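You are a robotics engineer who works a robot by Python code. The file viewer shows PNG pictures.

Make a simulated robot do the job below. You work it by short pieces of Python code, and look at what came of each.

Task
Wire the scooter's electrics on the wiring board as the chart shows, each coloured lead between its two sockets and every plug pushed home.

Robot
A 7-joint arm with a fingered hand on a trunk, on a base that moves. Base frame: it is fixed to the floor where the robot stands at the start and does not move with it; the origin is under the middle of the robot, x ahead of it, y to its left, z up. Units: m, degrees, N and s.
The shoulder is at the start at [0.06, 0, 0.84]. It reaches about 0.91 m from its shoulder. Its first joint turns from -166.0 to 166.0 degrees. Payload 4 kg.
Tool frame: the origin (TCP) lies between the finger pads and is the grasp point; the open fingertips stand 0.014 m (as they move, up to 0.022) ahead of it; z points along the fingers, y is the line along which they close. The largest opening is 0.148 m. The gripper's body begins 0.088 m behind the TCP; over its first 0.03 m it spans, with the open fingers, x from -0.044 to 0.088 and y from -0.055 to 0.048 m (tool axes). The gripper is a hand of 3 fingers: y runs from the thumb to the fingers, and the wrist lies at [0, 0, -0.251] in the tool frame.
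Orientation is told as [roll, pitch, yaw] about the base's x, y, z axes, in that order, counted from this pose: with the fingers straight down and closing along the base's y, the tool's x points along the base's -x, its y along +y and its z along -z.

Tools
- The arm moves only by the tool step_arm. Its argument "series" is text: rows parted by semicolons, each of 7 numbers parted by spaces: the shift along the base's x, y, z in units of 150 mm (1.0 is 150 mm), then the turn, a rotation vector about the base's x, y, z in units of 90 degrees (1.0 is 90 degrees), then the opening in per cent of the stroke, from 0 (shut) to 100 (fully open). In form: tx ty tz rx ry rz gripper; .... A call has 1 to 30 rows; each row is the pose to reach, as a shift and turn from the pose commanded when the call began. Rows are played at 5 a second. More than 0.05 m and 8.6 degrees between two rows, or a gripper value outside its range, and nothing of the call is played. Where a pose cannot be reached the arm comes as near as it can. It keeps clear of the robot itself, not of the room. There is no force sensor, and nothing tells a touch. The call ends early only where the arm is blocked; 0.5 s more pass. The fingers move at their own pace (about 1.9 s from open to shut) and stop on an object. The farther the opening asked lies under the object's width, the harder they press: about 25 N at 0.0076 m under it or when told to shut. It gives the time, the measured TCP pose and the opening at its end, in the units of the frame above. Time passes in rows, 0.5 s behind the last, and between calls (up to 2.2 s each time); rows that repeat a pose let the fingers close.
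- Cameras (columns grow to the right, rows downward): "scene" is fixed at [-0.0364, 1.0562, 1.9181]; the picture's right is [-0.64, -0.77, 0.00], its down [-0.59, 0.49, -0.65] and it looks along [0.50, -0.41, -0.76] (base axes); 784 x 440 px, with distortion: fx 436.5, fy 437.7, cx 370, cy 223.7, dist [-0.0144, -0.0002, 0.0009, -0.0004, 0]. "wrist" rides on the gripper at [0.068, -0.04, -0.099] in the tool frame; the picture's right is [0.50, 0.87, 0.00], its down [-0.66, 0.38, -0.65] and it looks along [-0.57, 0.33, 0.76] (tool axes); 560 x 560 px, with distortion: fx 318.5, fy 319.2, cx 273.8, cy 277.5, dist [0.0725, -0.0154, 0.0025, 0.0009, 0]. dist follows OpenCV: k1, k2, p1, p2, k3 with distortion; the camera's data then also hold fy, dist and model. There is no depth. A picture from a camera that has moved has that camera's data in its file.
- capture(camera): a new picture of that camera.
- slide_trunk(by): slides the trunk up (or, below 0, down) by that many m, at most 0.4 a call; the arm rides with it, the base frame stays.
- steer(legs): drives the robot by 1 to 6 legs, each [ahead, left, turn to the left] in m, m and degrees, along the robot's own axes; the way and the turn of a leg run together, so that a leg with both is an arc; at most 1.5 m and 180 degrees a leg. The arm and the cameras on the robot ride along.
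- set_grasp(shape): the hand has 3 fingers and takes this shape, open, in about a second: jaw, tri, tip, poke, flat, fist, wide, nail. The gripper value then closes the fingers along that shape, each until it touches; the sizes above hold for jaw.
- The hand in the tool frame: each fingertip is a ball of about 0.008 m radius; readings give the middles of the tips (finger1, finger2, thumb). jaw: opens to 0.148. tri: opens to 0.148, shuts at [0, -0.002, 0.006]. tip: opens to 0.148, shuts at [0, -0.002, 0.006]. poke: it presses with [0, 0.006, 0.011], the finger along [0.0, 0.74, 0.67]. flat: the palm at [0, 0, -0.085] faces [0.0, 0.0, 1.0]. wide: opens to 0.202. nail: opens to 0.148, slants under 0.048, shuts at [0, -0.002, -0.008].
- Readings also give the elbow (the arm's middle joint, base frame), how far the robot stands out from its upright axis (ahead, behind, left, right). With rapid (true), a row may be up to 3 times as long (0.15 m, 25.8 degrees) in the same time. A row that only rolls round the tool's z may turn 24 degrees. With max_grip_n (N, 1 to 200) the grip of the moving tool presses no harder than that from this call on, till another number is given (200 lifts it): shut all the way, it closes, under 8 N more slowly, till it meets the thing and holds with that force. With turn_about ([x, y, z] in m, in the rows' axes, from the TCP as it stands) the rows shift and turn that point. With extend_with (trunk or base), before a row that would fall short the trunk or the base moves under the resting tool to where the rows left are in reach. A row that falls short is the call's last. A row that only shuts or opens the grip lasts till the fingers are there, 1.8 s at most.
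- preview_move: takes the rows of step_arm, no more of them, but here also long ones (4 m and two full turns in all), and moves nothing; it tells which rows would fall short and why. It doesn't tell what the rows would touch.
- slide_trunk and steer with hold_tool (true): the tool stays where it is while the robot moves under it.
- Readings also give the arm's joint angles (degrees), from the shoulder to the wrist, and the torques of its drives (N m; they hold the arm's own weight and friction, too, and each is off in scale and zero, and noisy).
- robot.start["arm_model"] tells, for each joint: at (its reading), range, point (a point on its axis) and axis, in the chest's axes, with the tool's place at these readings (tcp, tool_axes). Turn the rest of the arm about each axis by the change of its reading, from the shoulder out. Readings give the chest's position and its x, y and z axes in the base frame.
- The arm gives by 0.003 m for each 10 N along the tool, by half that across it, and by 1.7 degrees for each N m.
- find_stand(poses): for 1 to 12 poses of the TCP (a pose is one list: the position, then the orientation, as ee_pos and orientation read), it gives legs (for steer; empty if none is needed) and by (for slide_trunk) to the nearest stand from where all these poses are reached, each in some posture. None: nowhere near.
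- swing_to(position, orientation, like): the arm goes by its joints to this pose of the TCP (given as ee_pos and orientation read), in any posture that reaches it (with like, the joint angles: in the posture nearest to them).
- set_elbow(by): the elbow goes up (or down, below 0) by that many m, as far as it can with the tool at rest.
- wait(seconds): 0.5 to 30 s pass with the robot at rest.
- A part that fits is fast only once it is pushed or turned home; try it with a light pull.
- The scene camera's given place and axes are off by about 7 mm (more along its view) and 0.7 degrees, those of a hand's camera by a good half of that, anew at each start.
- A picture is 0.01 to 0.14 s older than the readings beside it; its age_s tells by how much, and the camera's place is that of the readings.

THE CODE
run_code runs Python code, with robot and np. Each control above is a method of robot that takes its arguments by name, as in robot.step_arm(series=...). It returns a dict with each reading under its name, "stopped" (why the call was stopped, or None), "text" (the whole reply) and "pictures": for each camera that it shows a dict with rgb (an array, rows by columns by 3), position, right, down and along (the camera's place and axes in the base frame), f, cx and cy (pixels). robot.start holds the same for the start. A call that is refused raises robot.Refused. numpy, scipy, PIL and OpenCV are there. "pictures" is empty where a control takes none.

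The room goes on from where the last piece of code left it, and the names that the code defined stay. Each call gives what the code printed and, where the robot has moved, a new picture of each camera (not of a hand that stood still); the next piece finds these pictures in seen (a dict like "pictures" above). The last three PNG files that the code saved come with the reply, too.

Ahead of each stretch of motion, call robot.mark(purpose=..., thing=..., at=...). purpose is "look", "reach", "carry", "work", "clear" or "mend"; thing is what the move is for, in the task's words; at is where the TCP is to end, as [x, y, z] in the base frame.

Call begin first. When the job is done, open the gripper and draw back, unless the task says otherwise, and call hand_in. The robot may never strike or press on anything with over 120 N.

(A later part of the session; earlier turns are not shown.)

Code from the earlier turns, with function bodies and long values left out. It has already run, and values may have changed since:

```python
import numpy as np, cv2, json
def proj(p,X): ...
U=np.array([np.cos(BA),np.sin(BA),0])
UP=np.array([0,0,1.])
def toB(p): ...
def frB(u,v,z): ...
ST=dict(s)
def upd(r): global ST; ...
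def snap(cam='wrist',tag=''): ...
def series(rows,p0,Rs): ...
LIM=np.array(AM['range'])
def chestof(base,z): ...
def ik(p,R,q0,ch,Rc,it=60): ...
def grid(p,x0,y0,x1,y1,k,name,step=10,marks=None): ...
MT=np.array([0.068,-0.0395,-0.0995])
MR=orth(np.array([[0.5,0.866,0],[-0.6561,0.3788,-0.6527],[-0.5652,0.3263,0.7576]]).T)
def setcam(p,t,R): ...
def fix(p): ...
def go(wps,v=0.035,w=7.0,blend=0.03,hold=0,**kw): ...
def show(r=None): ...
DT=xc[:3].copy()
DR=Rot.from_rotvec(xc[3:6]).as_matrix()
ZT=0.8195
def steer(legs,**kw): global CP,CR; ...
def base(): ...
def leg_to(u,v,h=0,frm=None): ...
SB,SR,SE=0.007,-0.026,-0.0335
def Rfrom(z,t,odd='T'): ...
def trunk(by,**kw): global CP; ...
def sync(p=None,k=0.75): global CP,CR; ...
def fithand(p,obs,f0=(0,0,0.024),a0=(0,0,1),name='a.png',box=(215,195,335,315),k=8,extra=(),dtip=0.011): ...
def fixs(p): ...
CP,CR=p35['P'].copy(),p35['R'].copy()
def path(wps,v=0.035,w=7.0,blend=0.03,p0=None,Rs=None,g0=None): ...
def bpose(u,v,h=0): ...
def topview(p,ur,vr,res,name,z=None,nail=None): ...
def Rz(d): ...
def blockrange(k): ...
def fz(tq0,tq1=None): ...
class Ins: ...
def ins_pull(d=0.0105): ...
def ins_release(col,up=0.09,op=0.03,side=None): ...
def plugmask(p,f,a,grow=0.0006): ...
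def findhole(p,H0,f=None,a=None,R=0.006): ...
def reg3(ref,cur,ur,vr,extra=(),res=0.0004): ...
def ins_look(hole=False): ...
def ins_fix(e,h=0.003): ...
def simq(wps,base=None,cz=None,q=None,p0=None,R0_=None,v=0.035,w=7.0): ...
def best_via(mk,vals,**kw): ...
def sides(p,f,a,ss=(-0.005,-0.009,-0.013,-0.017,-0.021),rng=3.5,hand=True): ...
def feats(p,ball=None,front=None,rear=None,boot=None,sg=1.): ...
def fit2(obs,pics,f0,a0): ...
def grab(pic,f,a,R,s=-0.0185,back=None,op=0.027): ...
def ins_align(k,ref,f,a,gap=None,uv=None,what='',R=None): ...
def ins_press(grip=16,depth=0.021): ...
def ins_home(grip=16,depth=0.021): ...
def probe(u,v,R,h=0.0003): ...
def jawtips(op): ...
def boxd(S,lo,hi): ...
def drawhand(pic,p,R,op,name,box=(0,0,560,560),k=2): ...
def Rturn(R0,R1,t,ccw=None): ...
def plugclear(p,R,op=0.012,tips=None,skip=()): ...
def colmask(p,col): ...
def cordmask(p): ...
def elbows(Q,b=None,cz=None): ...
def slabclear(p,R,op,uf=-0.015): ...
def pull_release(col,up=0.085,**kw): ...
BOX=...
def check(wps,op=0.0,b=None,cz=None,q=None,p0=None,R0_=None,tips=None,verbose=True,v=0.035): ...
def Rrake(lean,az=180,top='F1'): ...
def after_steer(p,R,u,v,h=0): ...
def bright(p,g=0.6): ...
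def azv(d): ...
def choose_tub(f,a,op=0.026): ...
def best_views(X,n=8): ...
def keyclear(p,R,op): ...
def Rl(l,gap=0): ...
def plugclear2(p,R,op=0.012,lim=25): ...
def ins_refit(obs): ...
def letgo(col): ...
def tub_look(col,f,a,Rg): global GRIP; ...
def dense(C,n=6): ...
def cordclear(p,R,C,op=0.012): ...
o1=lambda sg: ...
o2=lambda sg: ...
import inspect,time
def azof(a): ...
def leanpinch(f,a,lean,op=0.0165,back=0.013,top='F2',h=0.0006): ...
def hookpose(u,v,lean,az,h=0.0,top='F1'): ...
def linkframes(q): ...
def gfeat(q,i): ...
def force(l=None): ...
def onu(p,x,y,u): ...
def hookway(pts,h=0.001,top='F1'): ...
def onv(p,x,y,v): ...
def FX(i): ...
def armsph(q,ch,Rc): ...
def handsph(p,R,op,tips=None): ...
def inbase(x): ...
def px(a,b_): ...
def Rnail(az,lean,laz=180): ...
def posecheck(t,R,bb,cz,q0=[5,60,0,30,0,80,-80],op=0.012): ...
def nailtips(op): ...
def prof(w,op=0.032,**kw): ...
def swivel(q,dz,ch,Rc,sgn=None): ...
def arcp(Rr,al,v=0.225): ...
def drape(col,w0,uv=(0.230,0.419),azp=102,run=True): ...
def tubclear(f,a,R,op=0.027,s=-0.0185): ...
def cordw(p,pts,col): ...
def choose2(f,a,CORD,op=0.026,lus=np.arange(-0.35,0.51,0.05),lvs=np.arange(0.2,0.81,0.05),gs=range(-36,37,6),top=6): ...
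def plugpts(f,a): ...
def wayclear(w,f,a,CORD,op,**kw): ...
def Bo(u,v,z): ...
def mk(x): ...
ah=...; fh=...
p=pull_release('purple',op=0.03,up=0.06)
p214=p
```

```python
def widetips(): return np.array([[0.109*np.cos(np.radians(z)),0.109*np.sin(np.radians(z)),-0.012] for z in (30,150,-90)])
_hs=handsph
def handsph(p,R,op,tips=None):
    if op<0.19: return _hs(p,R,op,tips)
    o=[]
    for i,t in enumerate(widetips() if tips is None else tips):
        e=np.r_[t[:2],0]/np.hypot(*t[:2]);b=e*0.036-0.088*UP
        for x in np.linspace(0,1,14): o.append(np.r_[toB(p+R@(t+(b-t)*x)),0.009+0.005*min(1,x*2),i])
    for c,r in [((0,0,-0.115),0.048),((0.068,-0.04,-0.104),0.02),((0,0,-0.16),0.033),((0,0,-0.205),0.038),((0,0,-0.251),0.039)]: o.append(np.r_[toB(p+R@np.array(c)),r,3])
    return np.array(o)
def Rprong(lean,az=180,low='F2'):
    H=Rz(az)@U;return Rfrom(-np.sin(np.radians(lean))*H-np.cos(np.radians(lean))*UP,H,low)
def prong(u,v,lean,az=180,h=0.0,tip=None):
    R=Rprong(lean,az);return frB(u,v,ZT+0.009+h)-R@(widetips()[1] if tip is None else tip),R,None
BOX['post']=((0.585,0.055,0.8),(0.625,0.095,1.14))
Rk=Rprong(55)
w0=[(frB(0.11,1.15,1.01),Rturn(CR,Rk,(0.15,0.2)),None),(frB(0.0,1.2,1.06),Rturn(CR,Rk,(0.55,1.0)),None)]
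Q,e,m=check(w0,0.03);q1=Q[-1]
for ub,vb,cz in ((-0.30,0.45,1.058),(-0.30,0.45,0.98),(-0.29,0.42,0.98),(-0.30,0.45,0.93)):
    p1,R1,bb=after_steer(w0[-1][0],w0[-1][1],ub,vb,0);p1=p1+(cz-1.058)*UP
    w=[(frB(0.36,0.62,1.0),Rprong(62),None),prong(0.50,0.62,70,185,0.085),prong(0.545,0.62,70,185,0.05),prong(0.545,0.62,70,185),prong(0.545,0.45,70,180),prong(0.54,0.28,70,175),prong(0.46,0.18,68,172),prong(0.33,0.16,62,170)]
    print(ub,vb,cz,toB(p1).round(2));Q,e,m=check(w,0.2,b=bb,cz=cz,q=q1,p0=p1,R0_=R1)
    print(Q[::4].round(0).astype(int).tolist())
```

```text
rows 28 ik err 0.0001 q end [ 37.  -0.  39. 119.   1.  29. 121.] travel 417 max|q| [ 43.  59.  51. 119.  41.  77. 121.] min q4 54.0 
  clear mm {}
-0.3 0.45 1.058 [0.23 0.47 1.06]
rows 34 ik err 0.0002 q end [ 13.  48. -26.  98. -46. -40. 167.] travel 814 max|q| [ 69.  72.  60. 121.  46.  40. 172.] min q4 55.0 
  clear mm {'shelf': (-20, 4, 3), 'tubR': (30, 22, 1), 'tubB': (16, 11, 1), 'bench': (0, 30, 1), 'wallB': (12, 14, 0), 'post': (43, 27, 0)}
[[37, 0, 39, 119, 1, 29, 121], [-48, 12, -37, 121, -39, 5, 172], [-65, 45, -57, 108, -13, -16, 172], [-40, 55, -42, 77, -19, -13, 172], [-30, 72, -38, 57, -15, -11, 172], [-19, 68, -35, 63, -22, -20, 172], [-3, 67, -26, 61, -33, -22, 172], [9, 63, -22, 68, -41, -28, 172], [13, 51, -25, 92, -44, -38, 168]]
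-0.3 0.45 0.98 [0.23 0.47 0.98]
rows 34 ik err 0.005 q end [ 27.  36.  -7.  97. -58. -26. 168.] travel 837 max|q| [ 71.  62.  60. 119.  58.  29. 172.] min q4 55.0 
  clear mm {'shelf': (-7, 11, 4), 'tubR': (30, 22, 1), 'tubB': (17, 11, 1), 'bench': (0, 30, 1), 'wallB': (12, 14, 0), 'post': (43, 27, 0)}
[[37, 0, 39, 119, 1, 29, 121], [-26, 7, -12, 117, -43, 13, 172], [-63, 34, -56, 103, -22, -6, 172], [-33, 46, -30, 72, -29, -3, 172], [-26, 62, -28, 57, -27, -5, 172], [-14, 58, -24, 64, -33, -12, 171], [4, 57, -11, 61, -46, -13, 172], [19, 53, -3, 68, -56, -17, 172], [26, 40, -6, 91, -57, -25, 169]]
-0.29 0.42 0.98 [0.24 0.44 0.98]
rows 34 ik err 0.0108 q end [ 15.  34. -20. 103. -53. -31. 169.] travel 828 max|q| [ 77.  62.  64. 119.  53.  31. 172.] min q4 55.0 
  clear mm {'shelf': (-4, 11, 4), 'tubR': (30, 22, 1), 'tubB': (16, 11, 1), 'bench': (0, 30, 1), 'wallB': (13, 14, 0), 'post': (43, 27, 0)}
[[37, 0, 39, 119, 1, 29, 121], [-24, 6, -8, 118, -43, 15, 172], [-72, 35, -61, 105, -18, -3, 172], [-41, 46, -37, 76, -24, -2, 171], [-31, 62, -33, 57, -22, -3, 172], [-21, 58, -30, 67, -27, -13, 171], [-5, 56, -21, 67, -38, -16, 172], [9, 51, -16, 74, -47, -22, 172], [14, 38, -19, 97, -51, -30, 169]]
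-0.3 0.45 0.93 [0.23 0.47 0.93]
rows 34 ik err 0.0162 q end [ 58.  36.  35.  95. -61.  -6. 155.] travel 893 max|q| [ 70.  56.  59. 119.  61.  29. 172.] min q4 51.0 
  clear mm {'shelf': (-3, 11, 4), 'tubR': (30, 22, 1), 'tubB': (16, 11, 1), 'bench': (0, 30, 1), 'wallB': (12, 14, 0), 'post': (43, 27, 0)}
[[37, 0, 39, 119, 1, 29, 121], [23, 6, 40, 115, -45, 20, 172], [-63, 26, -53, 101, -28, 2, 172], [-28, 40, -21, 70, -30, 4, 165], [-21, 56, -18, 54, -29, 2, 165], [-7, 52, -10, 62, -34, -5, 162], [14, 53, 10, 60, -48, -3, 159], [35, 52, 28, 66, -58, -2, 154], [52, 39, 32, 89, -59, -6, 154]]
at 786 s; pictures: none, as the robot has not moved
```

```python
def sweep(u0=0.548,v0=0.62): return [prong(u0,v0,70,184),prong(u0,0.45,70,180),prong(u0-0.005,0.28,70,177),prong(0.46,0.18,68,175),prong(0.33,0.16,62,175)]
for ub,vb,cz in ((-0.30,0.42,1.058),(-0.30,0.42,0.99),(-0.30,0.42,0.94)):
  bb=bpose(ub,vb,0);ch,Rc=chestof(bb,cz)
  for q0 in ([-10,75,-70,50,80,30,50],[-10,65,-45,50,70,25,50]):
    t,R,_=sweep()[0];q,e,pts=ik(t,R,q0,ch,Rc,it=200);print(ub,vb,cz,q.round(0),round(e,4),'elbow',toB(pts[3]).round(2))
    Q,e,m=check(sweep()[1:],0.2,b=bb,cz=cz,q=q,p0=t,R0_=R);print('   ',Q[::4].round(0).astype(int).tolist())
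    Q,e,m=check([prong(0.548,0.62,70,184,0.04),prong(0.50,0.63,72,184,0.075),(frB(0.33,0.62,1.02),Rprong(70),None),(frB(0.2,0.56,1.07),Rprong(60),None)],0.2,b=bb,cz=cz,q=q,p0=t,R0_=R)
```

```text
-0.3 0.42 1.058 [-37.  80. -55.  49. 132.   8.  44.] 0.0001 elbow [0.05 0.6  1.09]
rows 20 ik err 0.0002 q end [-16.  78. -76. 100. 146.  71.  22.] travel 227 max|q| [ 37.  85.  76. 100. 151.  71.  44.] min q4 49.0 
  clear mm {'shelf': (57, 0, 4), 'tubR': (33, 8, 1), 'tubB': (22, 7, 1), 'bench': (0, 16, 1), 'wallB': (11, 0, 0), 'post': (40, 13, 0)}
    [[-37, 80, -55, 49, 132, 8, 44], [-36, 83, -67, 59, 145, 21, 40], [-27, 84, -71, 63, 150, 31, 36], [-15, 84, -72, 62, 150, 40, 34], [-13, 82, -74, 81, 150, 57, 27], [-16, 78, -76, 100, 146, 71, 22]]
rows 16 ik err 0.0002 q end [-120.   38. -106.  140.  126.   12.   29.] travel 375 max|q| [120.  80. 106. 140. 150.  26.  44.] min q4 49.0 
  clear mm {'shelf': (-9, 9, 3), 'tubB': (10, 4, 1), 'bench': (10, 0, 1), 'wallB': (11, 0, 0)}
-0.3 0.42 1.058 [-37.  81. -56.  49. 131.   8.  46.] 0.0 elbow [0.05 0.6  1.09]
rows 20 ik err 0.0002 q end [-16.  80. -77. 100. 146.  72.  23.] travel 230 max|q| [ 38.  85.  77. 100. 152.  72.  46.] min q4 49.0 
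  clear mm {'shelf': (58, 0, 4), 'tubR': (33, 8, 1), 'tubB': (22, 7, 1), 'bench': (0, 16, 1), 'wallB': (11, 0, 0), 'post': (40, 13, 0)}
    [[-37, 81, -56, 49, 131, 8, 46], [-36, 83, -69, 59, 145, 21, 42], [-27, 85, -72, 63, 150, 32, 37], [-15, 85, -73, 62, 151, 41, 35], [-13, 83, -75, 81, 151, 58, 28], [-16, 80, -77, 100, 146, 72, 23]]
rows 16 ik err 0.0002 q end [-120.   39. -106.  140.  124.   13.   32.] travel 374 max|q| [120.  81. 106. 140. 150.  26.  46.] min q4 49.0 
  clear mm {'shelf': (-9, 9, 3), 'tubB': (10, 4, 1), 'bench': (10, 0, 1), 'wallB': (11, 0, 0)}
-0.3 0.42 0.99 [-36.  72. -51.  49.  95.   8.  73.] 0.0002 elbow [0.04 0.59 1.07]
rows 20 ik err 0.0002 q end [-15.  64. -74. 100. 133.  65.  21.] travel 282 max|q| [ 36.  75.  74. 100. 139.  65.  73.] min q4 49.0 
  clear mm {'tubR': (33, 8, 1), 'tubB': (22, 7, 1), 'bench': (0, 16, 1), 'wallB': (11, 0, 0), 'post': (40, 13, 0)}
    [[-36, 72, -51, 49, 95, 8, 73], [-35, 73, -62, 60, 129, 19, 46], [-26, 74, -66, 63, 136, 30, 39], [-14, 74, -67, 63, 138, 38, 36], [-12, 70, -70, 81, 138, 54, 27], [-15, 64, -74, 100, 133, 65, 21]]
rows 16 ik err 0.0002 q end [-155.   20. -132.  132.  120.  -11.   22.] travel 539 max|q| [155.  72. 132. 132. 136.  20.  81.] min q4 49.0 
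  clear mm {'shelf': (-9, 9, 3), 'tubB': (10, 4, 1), 'bench': (10, 0, 1), 'wallB': (11, 0, 0)}
-0.3 0.42 0.99 [-27.  66. -25.  49.  93.  -3.  52.] 0.0002 elbow [0.05 0.55 1.1 ]
rows 20 ik err 0.0002 q end [ 67.  48.  51. 100.  -0.  -9.  80.] travel 394 max|q| [ 67.  66.  51. 100.  93.  12.  81.] min q4 49.0 
  clear mm {'shelf': (30, 5, 4), 'tubR': (33, 8, 1), 'tubB': (22, 7, 1), 'bench': (0, 16, 1), 'wallB': (11, 0, 0), 'post': (40, 13, 0)}
    [[-27, 66, -25, 49, 93, -3, 52], [-8, 59, 3, 60, 44, -12, 77], [12, 58, 19, 63, 24, -12, 81], [29, 61, 32, 63, 11, -7, 80], [51, 56, 44, 81, 2, -9, 79], [67, 48, 51, 100, 0, -9, 80]]
rows 16 ik err 0.0002 q end [-40. -12.  -7. 132.  97. -29.  39.] travel 477 max|q| [ 40.  66.  25. 132.  99.  32.  83.] min q4 49.0 
  clear mm {'shelf': (-9, 9, 3), 'tubB': (10, 4, 1), 'bench': (10, 0, 1), 'wallB': (11, 0, 0)}
-0.3 0.42 0.94 [-38.  72. -64.  47.  86.  16.  92.] 0.0001 elbow [0.04 0.6  1.03]
rows 20 ik err 0.0002 q end [-14.  52. -68.  98. 122.  58.  20.] travel 298 max|q| [ 38.  72.  68.  98. 128.  58.  92.] min q4 47.0 
  clear mm {'tubR': (33, 8, 1), 'tubB': (22, 7, 1), 'bench': (0, 16, 1), 'wallB': (11, 0, 0), 'post': (40, 13, 0)}
    [[-38, 72, -64, 47, 86, 16, 92], [-32, 66, -56, 58, 111, 16, 55], [-24, 66, -59, 62, 123, 26, 43], [-12, 66, -60, 61, 126, 35, 39], [-10, 60, -63, 79, 127, 49, 28], [-14, 52, -68, 98, 122, 58, 20]]
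rows 16 ik err 0.0002 q end [-164.   20. -142.  126.  144.  -18.   -5.] travel 596 max|q| [164.  72. 142. 126. 144.  19.  96.] min q4 47.0 
  clear mm {'shelf': (-9, 9, 3), 'tubB': (10, 4, 1), 'bench': (10, 0, 1), 'wallB': (11, 0, 0)}
-0.3 0.42 0.94 [-36.  69. -55.  47.  75.  12.  94.] 0.0002 elbow [0.04 0.59 1.04]
rows 20 ik err 0.0002 q end [ -5.  42. -52.  98. 116.  47.  13.] travel 364 max|q| [ 36.  69.  55.  98. 122.  47.  94.] min q4 47.0 
  clear mm {'shelf': (54, 8, 4), 'tubR': (33, 8, 1), 'tubB': (22, 7, 1), 'bench': (0, 16, 1), 'wallB': (11, 0, 0), 'post': (40, 13, 0)}
    [[-36, 69, -55, 47, 75, 12, 94], [-25, 59, -34, 58, 110, 7, 38], [-18, 60, -43, 62, 120, 19, 31], [-6, 60, -44, 61, 119, 28, 30], [-3, 52, -47, 79, 121, 40, 19], [-5, 42, -52, 98, 116, 47, 13]]
rows 16 ik err 0.0002 q end [-56. -16. -20. 126. 108. -37.  24.] travel 447 max|q| [ 56.  69.  59. 126. 108.  37.  98.] min q4 47.0 
  clear mm {'shelf': (-9, 9, 3), 'tubB': (10, 4, 1), 'bench': (10, 0, 1), 'wallB': (11, 0, 0)}
at 786 s; pictures: none, as the robot has not moved
```

```python
bb=bpose(-0.30,0.42,0);ch,Rc=chestof(bb,1.058)
Rd=Rprong(55,188);pd=frB(-0.30+0.55,0.42+0.10,1.02)
q,e,pts=ik(pd,Rd,[0,10,0,130,0,10,120],ch,Rc,it=300);print(q.round(0),e)
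entry=[(frB(0.36,0.60,0.985),Rprong(66,188),None),(frB(0.50,0.62,0.98),Rprong(70,186),None),(prong(0.548,0.62,70,184)[0]+0.045*UP,Rprong(70,184),None)]
for dz in (-0.01,-0.02,-0.04,-0.06,-0.09,-0.12):
    q1,el=swivel(q,dz,ch,Rc,1);Q,e,m=check(entry+sweep(),0.12,b=bb,cz=1.058,q=q1,p0=pd,R0_=Rd,verbose=False)
    print(dz,q1.round(0),el,'e',round(e,4),'shelf',round(m['shelf'][0]*1e3),'travel',round(np.abs(np.diff(Q,axis=0)).sum()),'maxstep',np.abs(np.diff(Q,axis=0)).max().round(0));print('    ',Q[[4,8,12,18,24,-1]].round(0).astype(int).tolist())
```

```text
[-29.   5. -15. 136.  14. -16. 110.] 6.863032350144891e-05
-0.01 [-84.  15. -76. 136. -27. -18. 158.] [-0.195  0.513  1.381] e 0.0002 shelf 8 travel 546 maxstep 12.0
     [[-70, 38, -61, 124, -18, -29, 168], [-55, 54, -52, 97, -12, -24, 172], [-34, 69, -39, 55, -14, -5, 172], [-22, 69, -36, 62, -19, -17, 171], [2, 66, -22, 62, -38, -24, 172], [10, 47, -28, 100, -48, -44, 166]]
-0.02 [-88.  21. -82. 136. -39. -21. 174.] [-0.199  0.543  1.371] e 0.0002 shelf 8 travel 548 maxstep 12.0
     [[-72, 40, -63, 124, -20, -30, 172], [-55, 54, -52, 97, -12, -24, 172], [-34, 69, -39, 55, -14, -5, 172], [-22, 69, -36, 62, -19, -17, 171], [2, 66, -22, 62, -38, -24, 172], [10, 47, -28, 100, -48, -44, 166]]
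-0.04 [-89.  25. -85. 136. -46. -24. 182.] [-0.201  0.564  1.362] e 0.0002 shelf 8 travel 570 maxstep 12.0
     [[-72, 40, -63, 124, -20, -30, 172], [-55, 54, -52, 97, -12, -24, 172], [-34, 69, -39, 55, -14, -5, 172], [-22, 69, -36, 62, -19, -17, 171], [2, 66, -22, 62, -38, -24, 172], [10, 47, -28, 100, -48, -44, 166]]
-0.06 [-89.  25. -85. 136. -46. -24. 182.] [-0.201  0.564  1.362] e 0.0002 shelf 8 travel 570 maxstep 12.0
     [[-72, 40, -63, 124, -20, -30, 172], [-55, 54, -52, 97, -12, -24, 172], [-34, 69, -39, 55, -14, -5, 172], [-22, 69, -36, 62, -19, -17, 171], [2, 66, -22, 62, -38, -24, 172], [10, 47, -28, 100, -48, -44, 166]]
-0.09 [-89.  25. -85. 136. -46. -24. 182.] [-0.201  0.564  1.362] e 0.0002 shelf 8 travel 570 maxstep 12.0
     [[-72, 40, -63, 124, -20, -30, 172], [-55, 54, -52, 97, -12, -24, 172], [-34, 69, -39, 55, -14, -5, 172], [-22, 69, -36, 62, -19, -17, 171], [2, 66, -22, 62, -38, -24, 172], [10, 47, -28, 100, -48, -44, 166]]
-0.12 [-89.  25. -85. 136. -46. -24. 182.] [-0.201  0.564  1.362] e 0.0002 shelf 8 travel 570 maxstep 12.0
     [[-72, 40, -63, 124, -20, -30, 172], [-55, 54, -52, 97, -12, -24, 172], [-34, 69, -39, 55, -14, -5, 172], [-22, 69, -36, 62, -19, -17, 171], [2, 66, -22, 62, -38, -24, 172], [10, 47, -28, 100, -48, -44, 166]]
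at 786 s; pictures: none, as the robot has not moved
```

```python
for q0 in ([-84,15,-76,136,153,18,-22],[-89,25,-85,136,134,24,2],[-92,35,-90,136,120,32,10],[-92,45,-93,136,112,42,15]):
    q1,e,pts=ik(pd,Rd,q0,ch,Rc,it=200);Q,e,m=check(entry+sweep(),0.12,b=bb,cz=1.058,q=q1,p0=pd,R0_=Rd,verbose=False)
    print(q1.round(0),toB(pts[3]).round(2),'e',round(e,4),'shelf',round(m['shelf'][0]*1e3),m['shelf'][1:],'travel',round(np.abs(np.diff(Q,axis=0)).sum()),'maxstep',np.abs(np.diff(Q,axis=0)).max().round(0),'max q5',Q[:,4].max().round(0));print('    ',Q[[4,8,12,18,24,-1]].round(0).astype(int).tolist())
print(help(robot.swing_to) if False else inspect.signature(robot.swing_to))
```

```text
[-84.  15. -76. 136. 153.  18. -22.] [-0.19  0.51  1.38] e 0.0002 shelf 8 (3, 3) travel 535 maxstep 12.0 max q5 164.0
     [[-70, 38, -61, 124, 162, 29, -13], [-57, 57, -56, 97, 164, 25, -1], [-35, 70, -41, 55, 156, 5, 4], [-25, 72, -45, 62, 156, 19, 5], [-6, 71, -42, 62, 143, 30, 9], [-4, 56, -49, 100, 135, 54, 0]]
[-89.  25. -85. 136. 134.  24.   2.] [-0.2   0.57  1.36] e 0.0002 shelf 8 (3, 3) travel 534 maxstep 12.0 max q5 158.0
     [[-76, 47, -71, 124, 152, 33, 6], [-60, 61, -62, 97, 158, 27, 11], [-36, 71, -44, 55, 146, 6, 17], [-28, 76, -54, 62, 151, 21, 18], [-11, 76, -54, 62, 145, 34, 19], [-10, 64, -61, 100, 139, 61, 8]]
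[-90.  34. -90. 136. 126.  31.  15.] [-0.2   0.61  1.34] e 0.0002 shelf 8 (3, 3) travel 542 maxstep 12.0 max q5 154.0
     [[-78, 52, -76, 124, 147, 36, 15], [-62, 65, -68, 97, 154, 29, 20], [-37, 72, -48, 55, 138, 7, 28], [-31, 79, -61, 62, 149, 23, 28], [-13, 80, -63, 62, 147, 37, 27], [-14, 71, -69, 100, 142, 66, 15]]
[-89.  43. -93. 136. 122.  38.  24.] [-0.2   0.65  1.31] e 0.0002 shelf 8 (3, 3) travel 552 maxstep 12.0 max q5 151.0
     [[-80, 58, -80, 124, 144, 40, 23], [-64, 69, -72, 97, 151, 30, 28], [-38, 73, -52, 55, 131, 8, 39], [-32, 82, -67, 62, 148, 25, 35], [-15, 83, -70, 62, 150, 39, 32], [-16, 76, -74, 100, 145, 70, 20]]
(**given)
at 786 s; pictures: none, as the robot has not moved
```

```python
def camat(t,R): return setcam(p214,t+R@(MT+MR@DT),R@MR@DR)
def prong(u,v,lean,az=180,h=0.0,low='F1',tip=None):
    R=Rprong(lean,az,low);return frB(u,v,ZT+0.009+h)-R@(widetips()[{'F1':0,'F2':1,'T':2}[low]] if tip is None else tip),R,None
PT={'apex':(0.55,0.58),'near':(0.515,0.66),'far':(0.585,0.66),'plug':(0.555,0.765)}
def view(t,R):
    c=camat(t,R);cb=toB(c['position']);hid=0.477+0.0675*max(0.477-cb[0],0)/(cb[2]-0.887)
    return 'cam',cb.round(3).tolist(),'hid',round(hid,3),{k_:proj(c,frB(*x,ZT))[0].round(0).tolist() for k_,x in PT.items()}
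for low,vs in (('F1',(0.48,0.54,0.62)),('T',(0.62,0.70,0.76))):
    for v_ in vs:
        for u_,l in ((0.50,62),(0.55,68)):
            print(low,v_,u_,*view(frB(u_,v_,0.975),Rprong(l,180,low)))
    t,R,_=prong(0.548,0.62,70,180,0,low);print(low,'sweep',*view(t,R),'tip',proj(camat(t,R),frB(0.548,0.62,ZT))[0].round(0))
```

```text
F1 0.48 0.5 cam [0.401, 0.416, 0.987] hid 0.528 {'apex': [490.0, 195.0], 'near': [552.0, 291.0], 'far': [463.0, 258.0], 'plug': [510.0, 340.0]}
F1 0.48 0.55 cam [0.45, 0.416, 0.976] hid 0.497 {'apex': [618.0, 218.0], 'near': [687.0, 348.0], 'far': [550.0, 286.0], 'plug': [595.0, 386.0]}
F1 0.54 0.5 cam [0.401, 0.476, 0.987] hid 0.528 {'apex': [478.0, 112.0], 'near': [549.0, 230.0], 'far': [451.0, 207.0], 'plug': [503.0, 303.0]}
F1 0.54 0.55 cam [0.45, 0.476, 0.976] hid 0.497 {'apex': [631.0, 106.0], 'near': [712.0, 275.0], 'far': [546.0, 226.0], 'plug': [597.0, 346.0]}
F1 0.62 0.5 cam [0.401, 0.556, 0.987] hid 0.528 {'apex': [455.0, -63.0], 'near': [546.0, 109.0], 'far': [429.0, 115.0], 'plug': [491.0, 240.0]}
F1 0.62 0.55 cam [0.45, 0.556, 0.976] hid 0.497 {'apex': [659.0, -169.0], 'near': [768.0, 108.0], 'far': [542.0, 106.0], 'plug': [601.0, 273.0]}
F1 sweep cam [0.497, 0.556, 0.925] hid 0.477 {'apex': [782.0, -156.0], 'near': [923.0, 276.0], 'far': [568.0, 187.0], 'plug': [640.0, 383.0]} tip [753.  77.]
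T 0.62 0.5 cam [0.4, 0.683, 0.985] hid 0.53 {'apex': [73.0, 113.0], 'near': [11.0, -110.0], 'far': [154.0, -30.0], 'plug': [203.0, -403.0]}
T 0.62 0.55 cam [0.45, 0.683, 0.975] hid 0.498 {'apex': [-78.0, 107.0], 'near': [-225.0, -183.0], 'far': [16.0, -109.0], 'plug': [3350.0, 12275.0]}
T 0.7 0.5 cam [0.4, 0.763, 0.985] hid 0.53 {'apex': [57.0, 217.0], 'near': [6.0, 110.0], 'far': [121.0, 115.0], 'plug': [119.0, -135.0]}
T 0.7 0.55 cam [0.45, 0.763, 0.975] hid 0.498 {'apex': [-63.0, 247.0], 'near': [-212.0, 109.0], 'far': [10.0, 106.0], 'plug': [-77.0, -276.0]}
T 0.76 0.5 cam [0.4, 0.823, 0.985] hid 0.53 {'apex': [47.0, 273.0], 'near': [3.0, 205.0], 'far': [104.0, 188.0], 'plug': [94.0, 30.0]}
T 0.76 0.55 cam [0.45, 0.823, 0.975] hid 0.498 {'apex': [-57.0, 313.0], 'near': [-169.0, 244.0], 'far': [6.0, 201.0], 'plug': [-74.0, -19.0]}
T sweep cam [0.496, 0.683, 0.923] hid 0.477 {'apex': [-145.0, 218.0], 'near': [4123.0, 2573.0], 'far': [-17.0, -85.0], 'plug': [-6605572263.0, -35744887330.0]} tip [-195.   79.]
at 786 s; pictures: none, as the robot has not moved
```

```python
def prong(u,v,lean,az=180,h=0.0,low='F2',tip=None):
    R=Rprong(lean,az,low);return frB(u,v,ZT+0.009+h)-R@(widetips()[{'F1':0,'F2':1,'T':2}[low]] if tip is None else tip),R,None
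t0=time.time();res=[]
ch0,Rc0=chestof(ST['robot x, y, heading'],ST['chest position'][2])
for ccw in (False,True):
 for azd in (160,180,200):
  for dv in (-0.06,0.08):
    Rd=Rprong(50,azd);pd0=frB(-0.53+0.55,1.183+dv,1.05)
    w0=[(frB(0.11,1.16,1.02),Rturn(CR,Rd,(0.25,0.1),ccw=ccw),None),(frB(0.05,1.183+dv*0.5,1.05),Rturn(CR,Rd,(0.8,0.5),ccw=ccw),None),(pd0,Rd,None)]
    Q0,e0=simq(w0)
    for cz in (0.95,1.0,1.058):
      for vb in (0.40,0.50):
        p1,R1,bb=after_steer(pd0,Rd,-0.30,vb,0);p1=p1+(cz-1.058)*UP*0.5;chb,Rcb=chestof(bb,cz);q1,e1,_=ik(p1,R1,Q0[-1],chb,Rcb)
        en=[(frB(0.34,0.58,0.975),Rprong(66,182),None),(frB(0.50,0.62,0.975),Rprong(70,184),None),(prong(0.548,0.62,70,184)[0]+0.04*UP,Rprong(70,184),None)]
        Q,e,m=check(en+sweep(),0.12,b=bb,cz=cz,q=q1,p0=p1,R0_=R1,verbose=False)
        tr=np.abs(np.diff(np.r_[Q0,Q],axis=0));mg=(LIM[:,1]-np.abs(np.r_[Q0,Q]))[:,[4,6]].min()
        res.append((round(tr.sum()),ccw,azd,dv,cz,vb,round(max(e,e0),4),round(m['shelf'][0]*1e3),round(tr.max()),round(mg),Q0[-1].round(0).astype(int).tolist(),Q[14].round(0).astype(int).tolist(),Q[-1].round(0).astype(int).tolist()))
print(time.time()-t0)
for r in sorted([r for r in res if r[6]<0.002 and r[7]>8],key=lambda r:r[0]-10*min(r[9],10))[:14]: print(r)
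```

```text
78.76418495178223
(948, True, 160, 0.08, 1.0, 0.5, np.float64(0.0002), 14, 18, 20, [39, 16, 72, 124, -85, 49, -132], [11, 67, 45, 60, -133, 24, -142], [72, 57, 54, 88, -144, -1, -147])
(979, True, 160, 0.08, 1.0, 0.4, np.float64(0.0002), 15, 13, 12, [39, 16, 72, 124, -85, 49, -132], [-1, 72, 46, 48, -123, 30, -152], [71, 54, 60, 102, -152, 15, -134])
(1034, True, 160, 0.08, 0.95, 0.4, np.float64(0.0002), 23, 17, 5, [39, 16, 72, 124, -85, 49, -132], [0, 69, 50, 47, -116, 32, -163], [72, 47, 62, 101, -133, 11, -148])
(1106, False, 200, -0.06, 1.0, 0.5, np.float64(0.0002), 14, 15, 111, [94, 21, 83, 126, 40, 14, 44], [13, 68, 54, 59, 50, -28, 28], [72, 56, 54, 88, 49, 1, 21])
(1134, True, 180, 0.08, 1.0, 0.5, np.float64(0.0002), 16, 22, 17, [69, 14, 91, 130, -94, 26, -142], [16, 68, 50, 61, -135, 25, -144], [72, 57, 54, 88, -138, -1, -152])
(1155, False, 200, -0.06, 1.0, 0.4, np.float64(0.0002), 14, 12, 107, [94, 21, 83, 126, 40, 14, 44], [9, 60, 56, 76, 48, -43, 39], [72, 55, 62, 102, 32, -16, 40])
(1180, True, 180, 0.08, 1.0, 0.4, np.float64(0.0002), 15, 22, 14, [69, 14, 91, 130, -94, 26, -142], [0, 72, 49, 48, -125, 31, -153], [71, 54, 61, 102, -150, 15, -137])
(1092, True, 160, 0.08, 0.95, 0.5, np.float64(0.0002), 23, 18, 1, [39, 16, 72, 124, -85, 49, -132], [12, 63, 47, 58, -120, 24, -155], [53, 40, 21, 86, -96, -20, -171])
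(1195, False, 200, 0.08, 1.0, 0.5, np.float64(0.0002), 14, 23, 108, [81, 12, 90, 130, 45, 2, 59], [13, 68, 49, 60, 46, -25, 35], [72, 57, 54, 88, 41, 1, 28])
(1226, False, 200, -0.06, 0.95, 0.4, np.float64(0.0002), 23, 16, 97, [94, 21, 83, 126, 40, 14, 44], [6, 57, 54, 68, 59, -39, 29], [72, 48, 62, 101, 48, -11, 30])
(1258, False, 200, 0.08, 1.0, 0.4, np.float64(0.0002), 15, 27, 104, [81, 12, 90, 130, 45, 2, 59], [-1, 72, 47, 48, 56, -30, 27], [71, 54, 61, 102, 28, -15, 45])
(1262, False, 200, -0.06, 0.95, 0.5, np.float64(0.0002), 22, 24, 77, [94, 21, 83, 126, 40, 14, 44], [12, 64, 52, 57, 63, -27, 18], [49, 39, 15, 86, 87, 23, 8])
(1191, True, 180, -0.06, 1.0, 0.5, np.float64(0.0002), 15, 16, 0, [94, 28, 98, 131, -94, 21, -165], [15, 71, 61, 59, -132, 31, -158], [72, 56, 53, 88, -118, -1, -171])
(1201, True, 180, -0.06, 1.0, 0.4, np.float64(0.0016), 15, 16, 0, [94, 28, 98, 131, -94, 21, -165], [11, 63, 62, 76, -134, 46, -145], [73, 57, 65, 102, -144, 17, -146])
at 786 s; pictures: none, as the robot has not moved
```

```python
sync(p214)
Rd=Rprong(50,200);pd0=frB(0.02,1.125,1.09)
w0=[(frB(0.12,1.155,1.02),Rturn(CR,Rd,(0.25,0.1),ccw=False),None),(frB(0.06,1.14,1.07),Rturn(CR,Rd,(0.8,0.5),ccw=False),None),(pd0,Rd,None)]
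Q0,e,m=check(w0,0.03);print(Q0[::4].round(0).astype(int).tolist(),np.abs(np.diff(Q0,axis=0)).max())
p1,R1,bb=after_steer(pd0,Rd,-0.30,0.5,0);p1=p1-0.058*UP
en=[(frB(0.34,0.58,0.975),Rprong(66,182),None),(frB(0.50,0.62,0.975),Rprong(70,184),None),(prong(0.548,0.62,70,184)[0]+0.04*UP,Rprong(70,184),None)]
Q,e,m=check(en+sweep(),0.12,b=bb,cz=1.0,q=Q0[-1],p0=p1,R0_=R1);print(toB(p1),Q[::4].round(0).astype(int).tolist())
print(robot.preview_move(series=series(path(w0,w=8),CP,CR))['text'][:600])
```

```text
rows 26 ik err 0.0001 q end [105.  13.  91. 122.  45.  23.  45.] travel 458 max|q| [105.  59.  91. 122.  45.  77.  45.] min q4 54.0 
  clear mm {}
[[22, 59, 51, 54, -41, 77, -38], [39, 43, 56, 77, -32, 62, -23], [52, 34, 60, 91, -20, 47, -6], [67, 24, 66, 105, -5, 31, 7], [78, 19, 73, 112, 11, 25, 18], [88, 17, 79, 116, 26, 24, 30], [101, 14, 87, 121, 41, 23, 42]] 7.486411377854878
rows 33 ik err 0.0002 q end [72. 56. 54. 88. 51.  1. 19.] travel 657 max|q| [105.  71.  91. 128.  55.  49.  55.] min q4 51.0 
  clear mm {'shelf': (11, 3, 3), 'tubR': (34, 21, 3), 'tubB': (6, 10, 1), 'bench': (24, 32, 1), 'wallB': (4, 14, 0), 'post': (52, 27, 0)}
[0.2498 0.445  1.032 ] [[105, 13, 91, 122, 45, 23, 45], [72, 32, 85, 128, 48, -24, 47], [39, 49, 69, 112, 40, -47, 51], [21, 61, 59, 77, 44, -35, 36], [18, 70, 55, 61, 44, -27, 31], [30, 70, 54, 62, 43, -18, 30], [33, 69, 40, 52, 54, -2, 27], [49, 66, 44, 62, 52, 3, 23], [70, 57, 54, 86, 51, 0, 19]]
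every row is in reach
fingertips at the last pose, as now bent (base frame): [[0.429, 0.847, 1.093], [0.401, 0.855, 1.067], [0.411, 0.884, 1.094]]
at 786 s; pictures: scene, wrist
```

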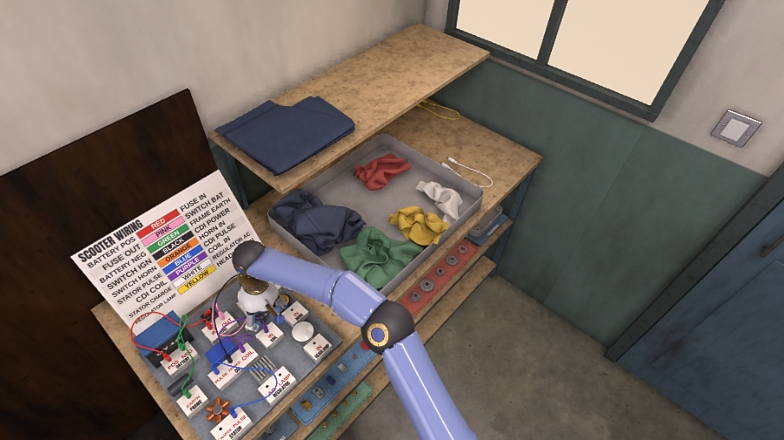

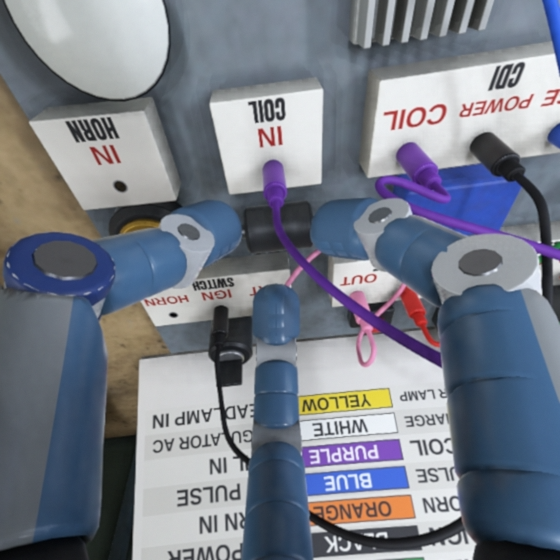

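```python
robot.mark(purpose='reach',thing='orange lead (behind the tub)',at=list(map(float,prong(0.548,0.62,70,184)[0])))
go(w0,v=0.035,w=8);show()
steer([leg_to(-0.345,0.5,0)]);print(base())
trunk(1.0-ST['chest position'][2]);show();print(toB(ST['elbow']))
p=fix(snap('wrist'));p215=p;s215=fixs(snap('scene'))
```

```text
t 791.0 stopped None B [0.0202 1.1247 1.0889] ori [-30.9, 41.8, 164.4] open 0.032 meas-cmd mm [ 0.2 -0.3 -1.1] [ 0.  -0.3  0. ]
  q [103.9, 15.7, 91.8, 122.4, 38.9, 20.7, 49.4] tq [0.24, -2.62, 2.94, -7.41, 0.36, -0.41, -0.05] chest z 1.0587
  tips [[19.6, 11.9, 5.9], [-20.4, 12.4, 6.6], [-0.4, -23.7, 6.0]]
[-0.3461  0.4989 -0.3   ]
t 796.3 stopped None B [0.2048 0.4392 1.0288] ori [-30.7, 41.8, 164.7] open 0.032 meas-cmd mm [ 0.6  0.8 -2.1] [-0.2 -0.2  0.1]
  q [103.4, 15.8, 91.4, 122.3, 38.8, 20.6, 49.4] tq [-0.01, -2.19, 2.67, -6.76, 0.25, -0.45, -0.03] chest z 0.9997
  tips [[19.6, 11.9, 5.9], [-20.4, 12.4, 6.6], [-0.4, -23.7, 6.0]]
[-0.2723  0.3987  1.3285]
at 796 s; pictures: scene, wrist
```

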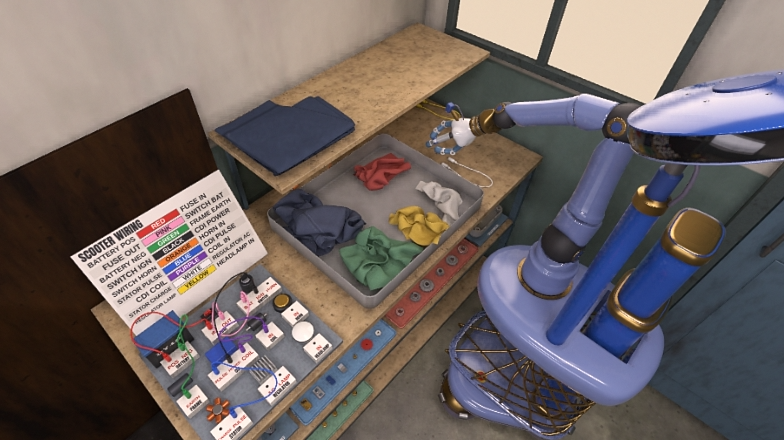

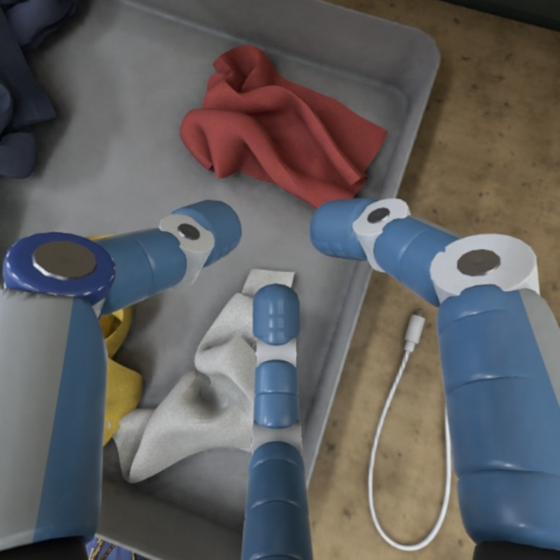

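```python
steer([leg_to(-0.30,0.5,base()[2])]);print(base())
upd(robot.set_grasp(shape='wide'));GRIP=100.;show();WT=np.array(ST['fingertips'])
p=fix(snap('wrist'));p216=p
w=[(frB(0.30,0.53,0.982),Rprong(62,190),45.),(frB(0.38,0.59,0.972),Rprong(68,184),None),(frB(0.50,0.63,0.975),Rprong(70,184),None)]
Q,e,m=check(w,0.09);print(Q[::3].round(0).astype(int).tolist())
assert m['shelf'][0]>0.009 and e<0.002
go(w,v=0.025,hold=1);show();print(toB(ST['elbow']),force()[0])
p=fix(snap('wrist'));p217=p;topview(bright(p,0.6),(0.45,0.65),(0.45,0.87),0.0004,'a.png')
```

```text
[-0.2966  0.4968 -0.2   ]
t 798.4 stopped None B [0.2524 0.4395 1.0291] ori [-30.7, 41.8, 164.7] open 0.1628 meas-cmd mm [ 3.   1.4 -2.7] [-0.2 -0.2  0.1]
  q [103.4, 15.8, 91.4, 122.3, 38.8, 20.5, 49.4] tq [0.25, -2.39, 2.66, -7.18, 0.25, -0.45, 0.02] chest z 1.0006
  tips [[92.7, 53.7, -11.3], [-93.8, 54.0, -10.4], [0.3, -102.9, -6.5]]
rows 12 ik err 0.0001 q end [ 25.  57.  62.  90.  41. -42.  43.] travel 313 max|q| [104.  57.  93. 132.  43.  48.  54.] min q4 90.0 
  clear mm {'shelf': (24, 2, 3), 'tubB': (22, 11, 1)}
[[103, 16, 91, 122, 39, 20, 49], [86, 27, 89, 130, 43, -9, 48], [54, 43, 77, 126, 38, -42, 54], [34, 52, 67, 107, 38, -46, 50], [25, 57, 62, 90, 41, -42, 43]]
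t 802.2 stopped None B [0.5026 0.6308 0.972 ] ori [-53.8, 54.9, 131.0] open 0.0909 meas-cmd mm [ 2.5  1.1 -3. ] [-0.4 -0.2 -0.2]
  q [23.6, 57.6, 61.0, 88.6, 40.6, -41.6, 42.7] tq [0.16, -12.04, 8.44, -4.81, -0.47, -0.22, 0.04] chest z 1.0005
  tips [[45.7, 26.7, 5.7], [-45.5, 26.8, 5.6], [1.0, -54.0, 5.5]]
[0.0414 0.4081 1.1665] [-2.  -0.6  0.8]
at 802 s; pictures: scene, wrist, a.png
```

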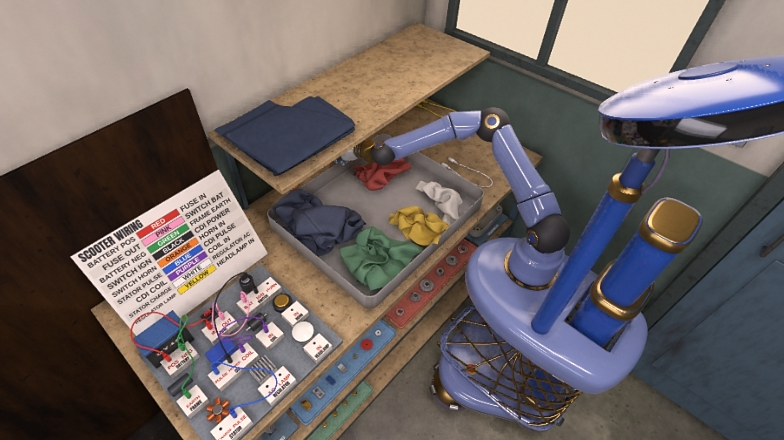

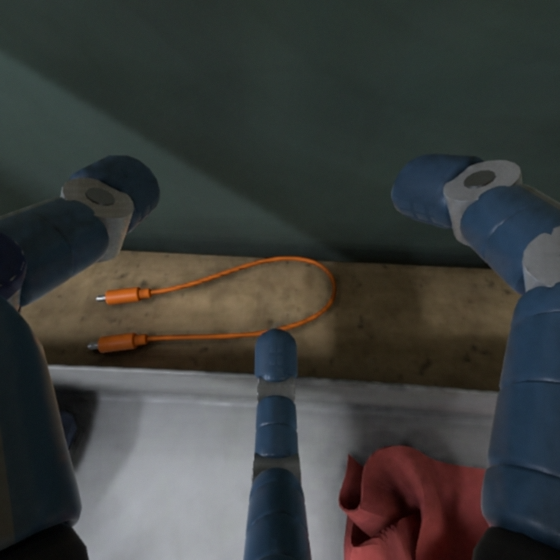

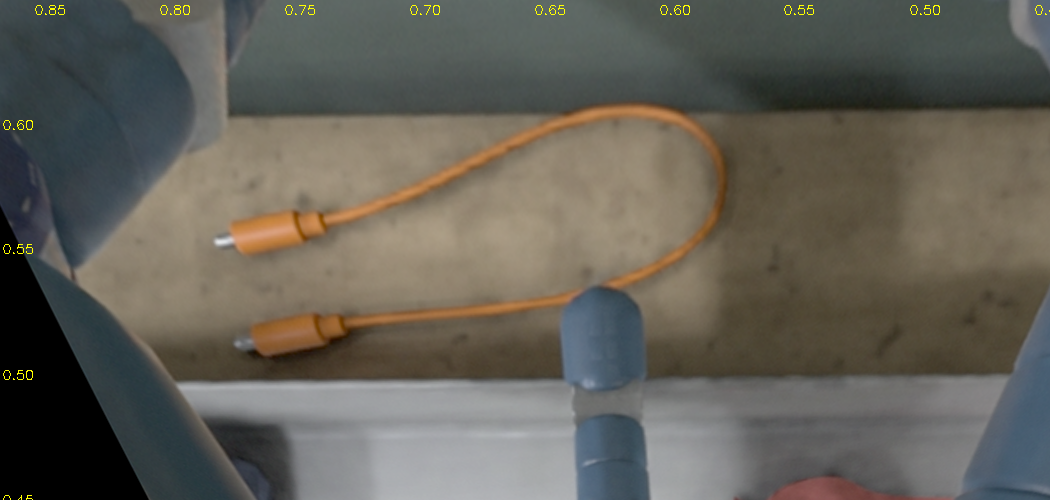

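```python
BOX['tubB']=((0.476,0.385,0.8),(0.482,0.935,0.887))
sync(p)
tA=frB(0.565,0.623,0.97)
w=[(tA,Rprong(73,181),None),(prong(0.563,0.617,74,180,0.035)[0],Rprong(74,180),100.),prong(0.565,0.617,74,180,0.012)]
check(w[:1],0.09);Q,e,m=check(w[1:],0.2,p0=tA,R0_=Rprong(73,181),q=simq(w[:1])[0][-1])
assert min(x[0] for x in m.values())>0.008 and e<0.002
go(w,v=0.014,blend=0.008,hold=4);show();print(force()[0])
p=fix(snap('wrist'));p218=p
print('tips',[toB(x).round(4) for x in p['P']+np.array(ST['fingertips'])@p['R'].T])
grid(bright(p,0.6),60,300,460,560,3,'a.png')
```

```text
rows 3 ik err 0.0 q end [ 17.  65.  58.  72.  40. -38.  39.] travel 41 max|q| [24. 65. 61. 89. 41. 42. 43.] min q4 72.0 
  clear mm {'shelf': (29, 2, 4), 'tubB': (16, 0, 1), 'wallB': (42, 2, 0)}
rows 3 ik err 0.0001 q end [ 11.  72.  56.  57.  39. -33.  36.] travel 44 max|q| [17. 72. 58. 72. 41. 38. 39.] min q4 57.0 
  clear mm {'shelf': (30, 0, 4), 'tubB': (24, 0, 1), 'bench': (12, 2, 1), 'wallB': (11, 2, 2)}
t 805.5 stopped None B [0.6055 0.6185 0.9407] ori [-60.1, 56.1, 122.2] open 0.2004 meas-cmd mm [-1.2  1.3 -1.3] [0.2 0.2 0.2]
  q [11.1, 72.5, 55.9, 56.7, 39.2, -33.0, 35.6] tq [0.2, -15.11, 7.06, -4.82, -0.37, -0.14, 0.03] chest z 1.0008
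  tips [[96.0, 56.4, -12.1], [-95.9, 55.1, -11.8], [-0.5, -107.5, -12.6]]
[-0.9 -0.1  0.2]
tips [array([0.6109, 0.5209, 0.9972]), array([0.5647, 0.6183, 0.8384]), array([0.6092, 0.7111, 0.9964])]
at 806 s; pictures: scene, wrist, a.png
```

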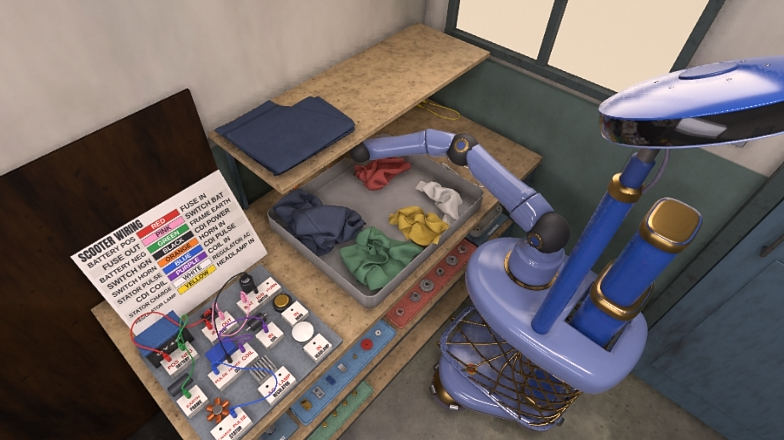

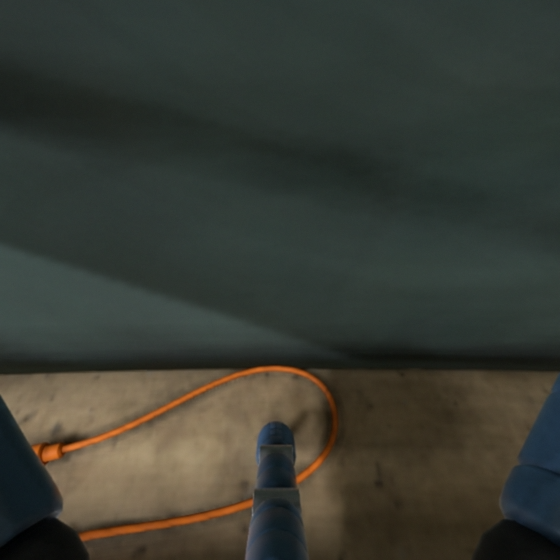

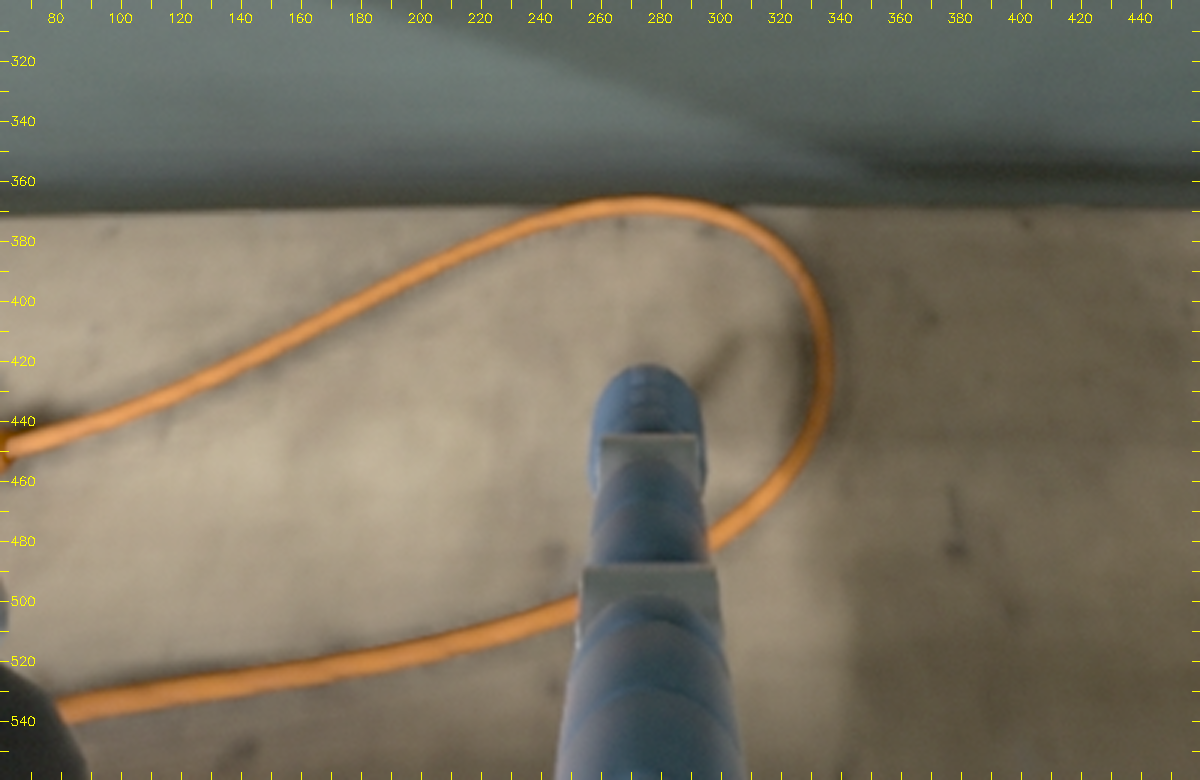

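```python
import inspect
p219=snap();s219=snap('scene');show();print(force())
from PIL import Image
Image.fromarray(p219['rgb']).resize((1120,1120),Image.LANCZOS).save('a.png')
Image.fromarray(s219['rgb']).resize((1568,880),Image.LANCZOS).save('b.png')
```

```text
t 805.5 stopped None B [0.6055 0.6185 0.9407] ori [-60.1, 56.1, 122.2] open 0.2004 meas-cmd mm [-1.2  1.3 -1.3] [0.2 0.2 0.2]
  q [11.1, 72.5, 55.9, 56.7, 39.2, -33.0, 35.6] tq [0.2, -15.11, 7.06, -4.82, -0.37, -0.14, 0.03] chest z 1.0008
  tips [[96.0, 56.4, -12.1], [-95.9, 55.1, -11.8], [-0.5, -107.5, -12.6]]
(array([-0.9, -0.1,  0.2]), array([-0.19, -0.22,  0.03, -0.98,  0.06,  0.06,  0.03]))
at 806 s; pictures: a.png, b.png
```

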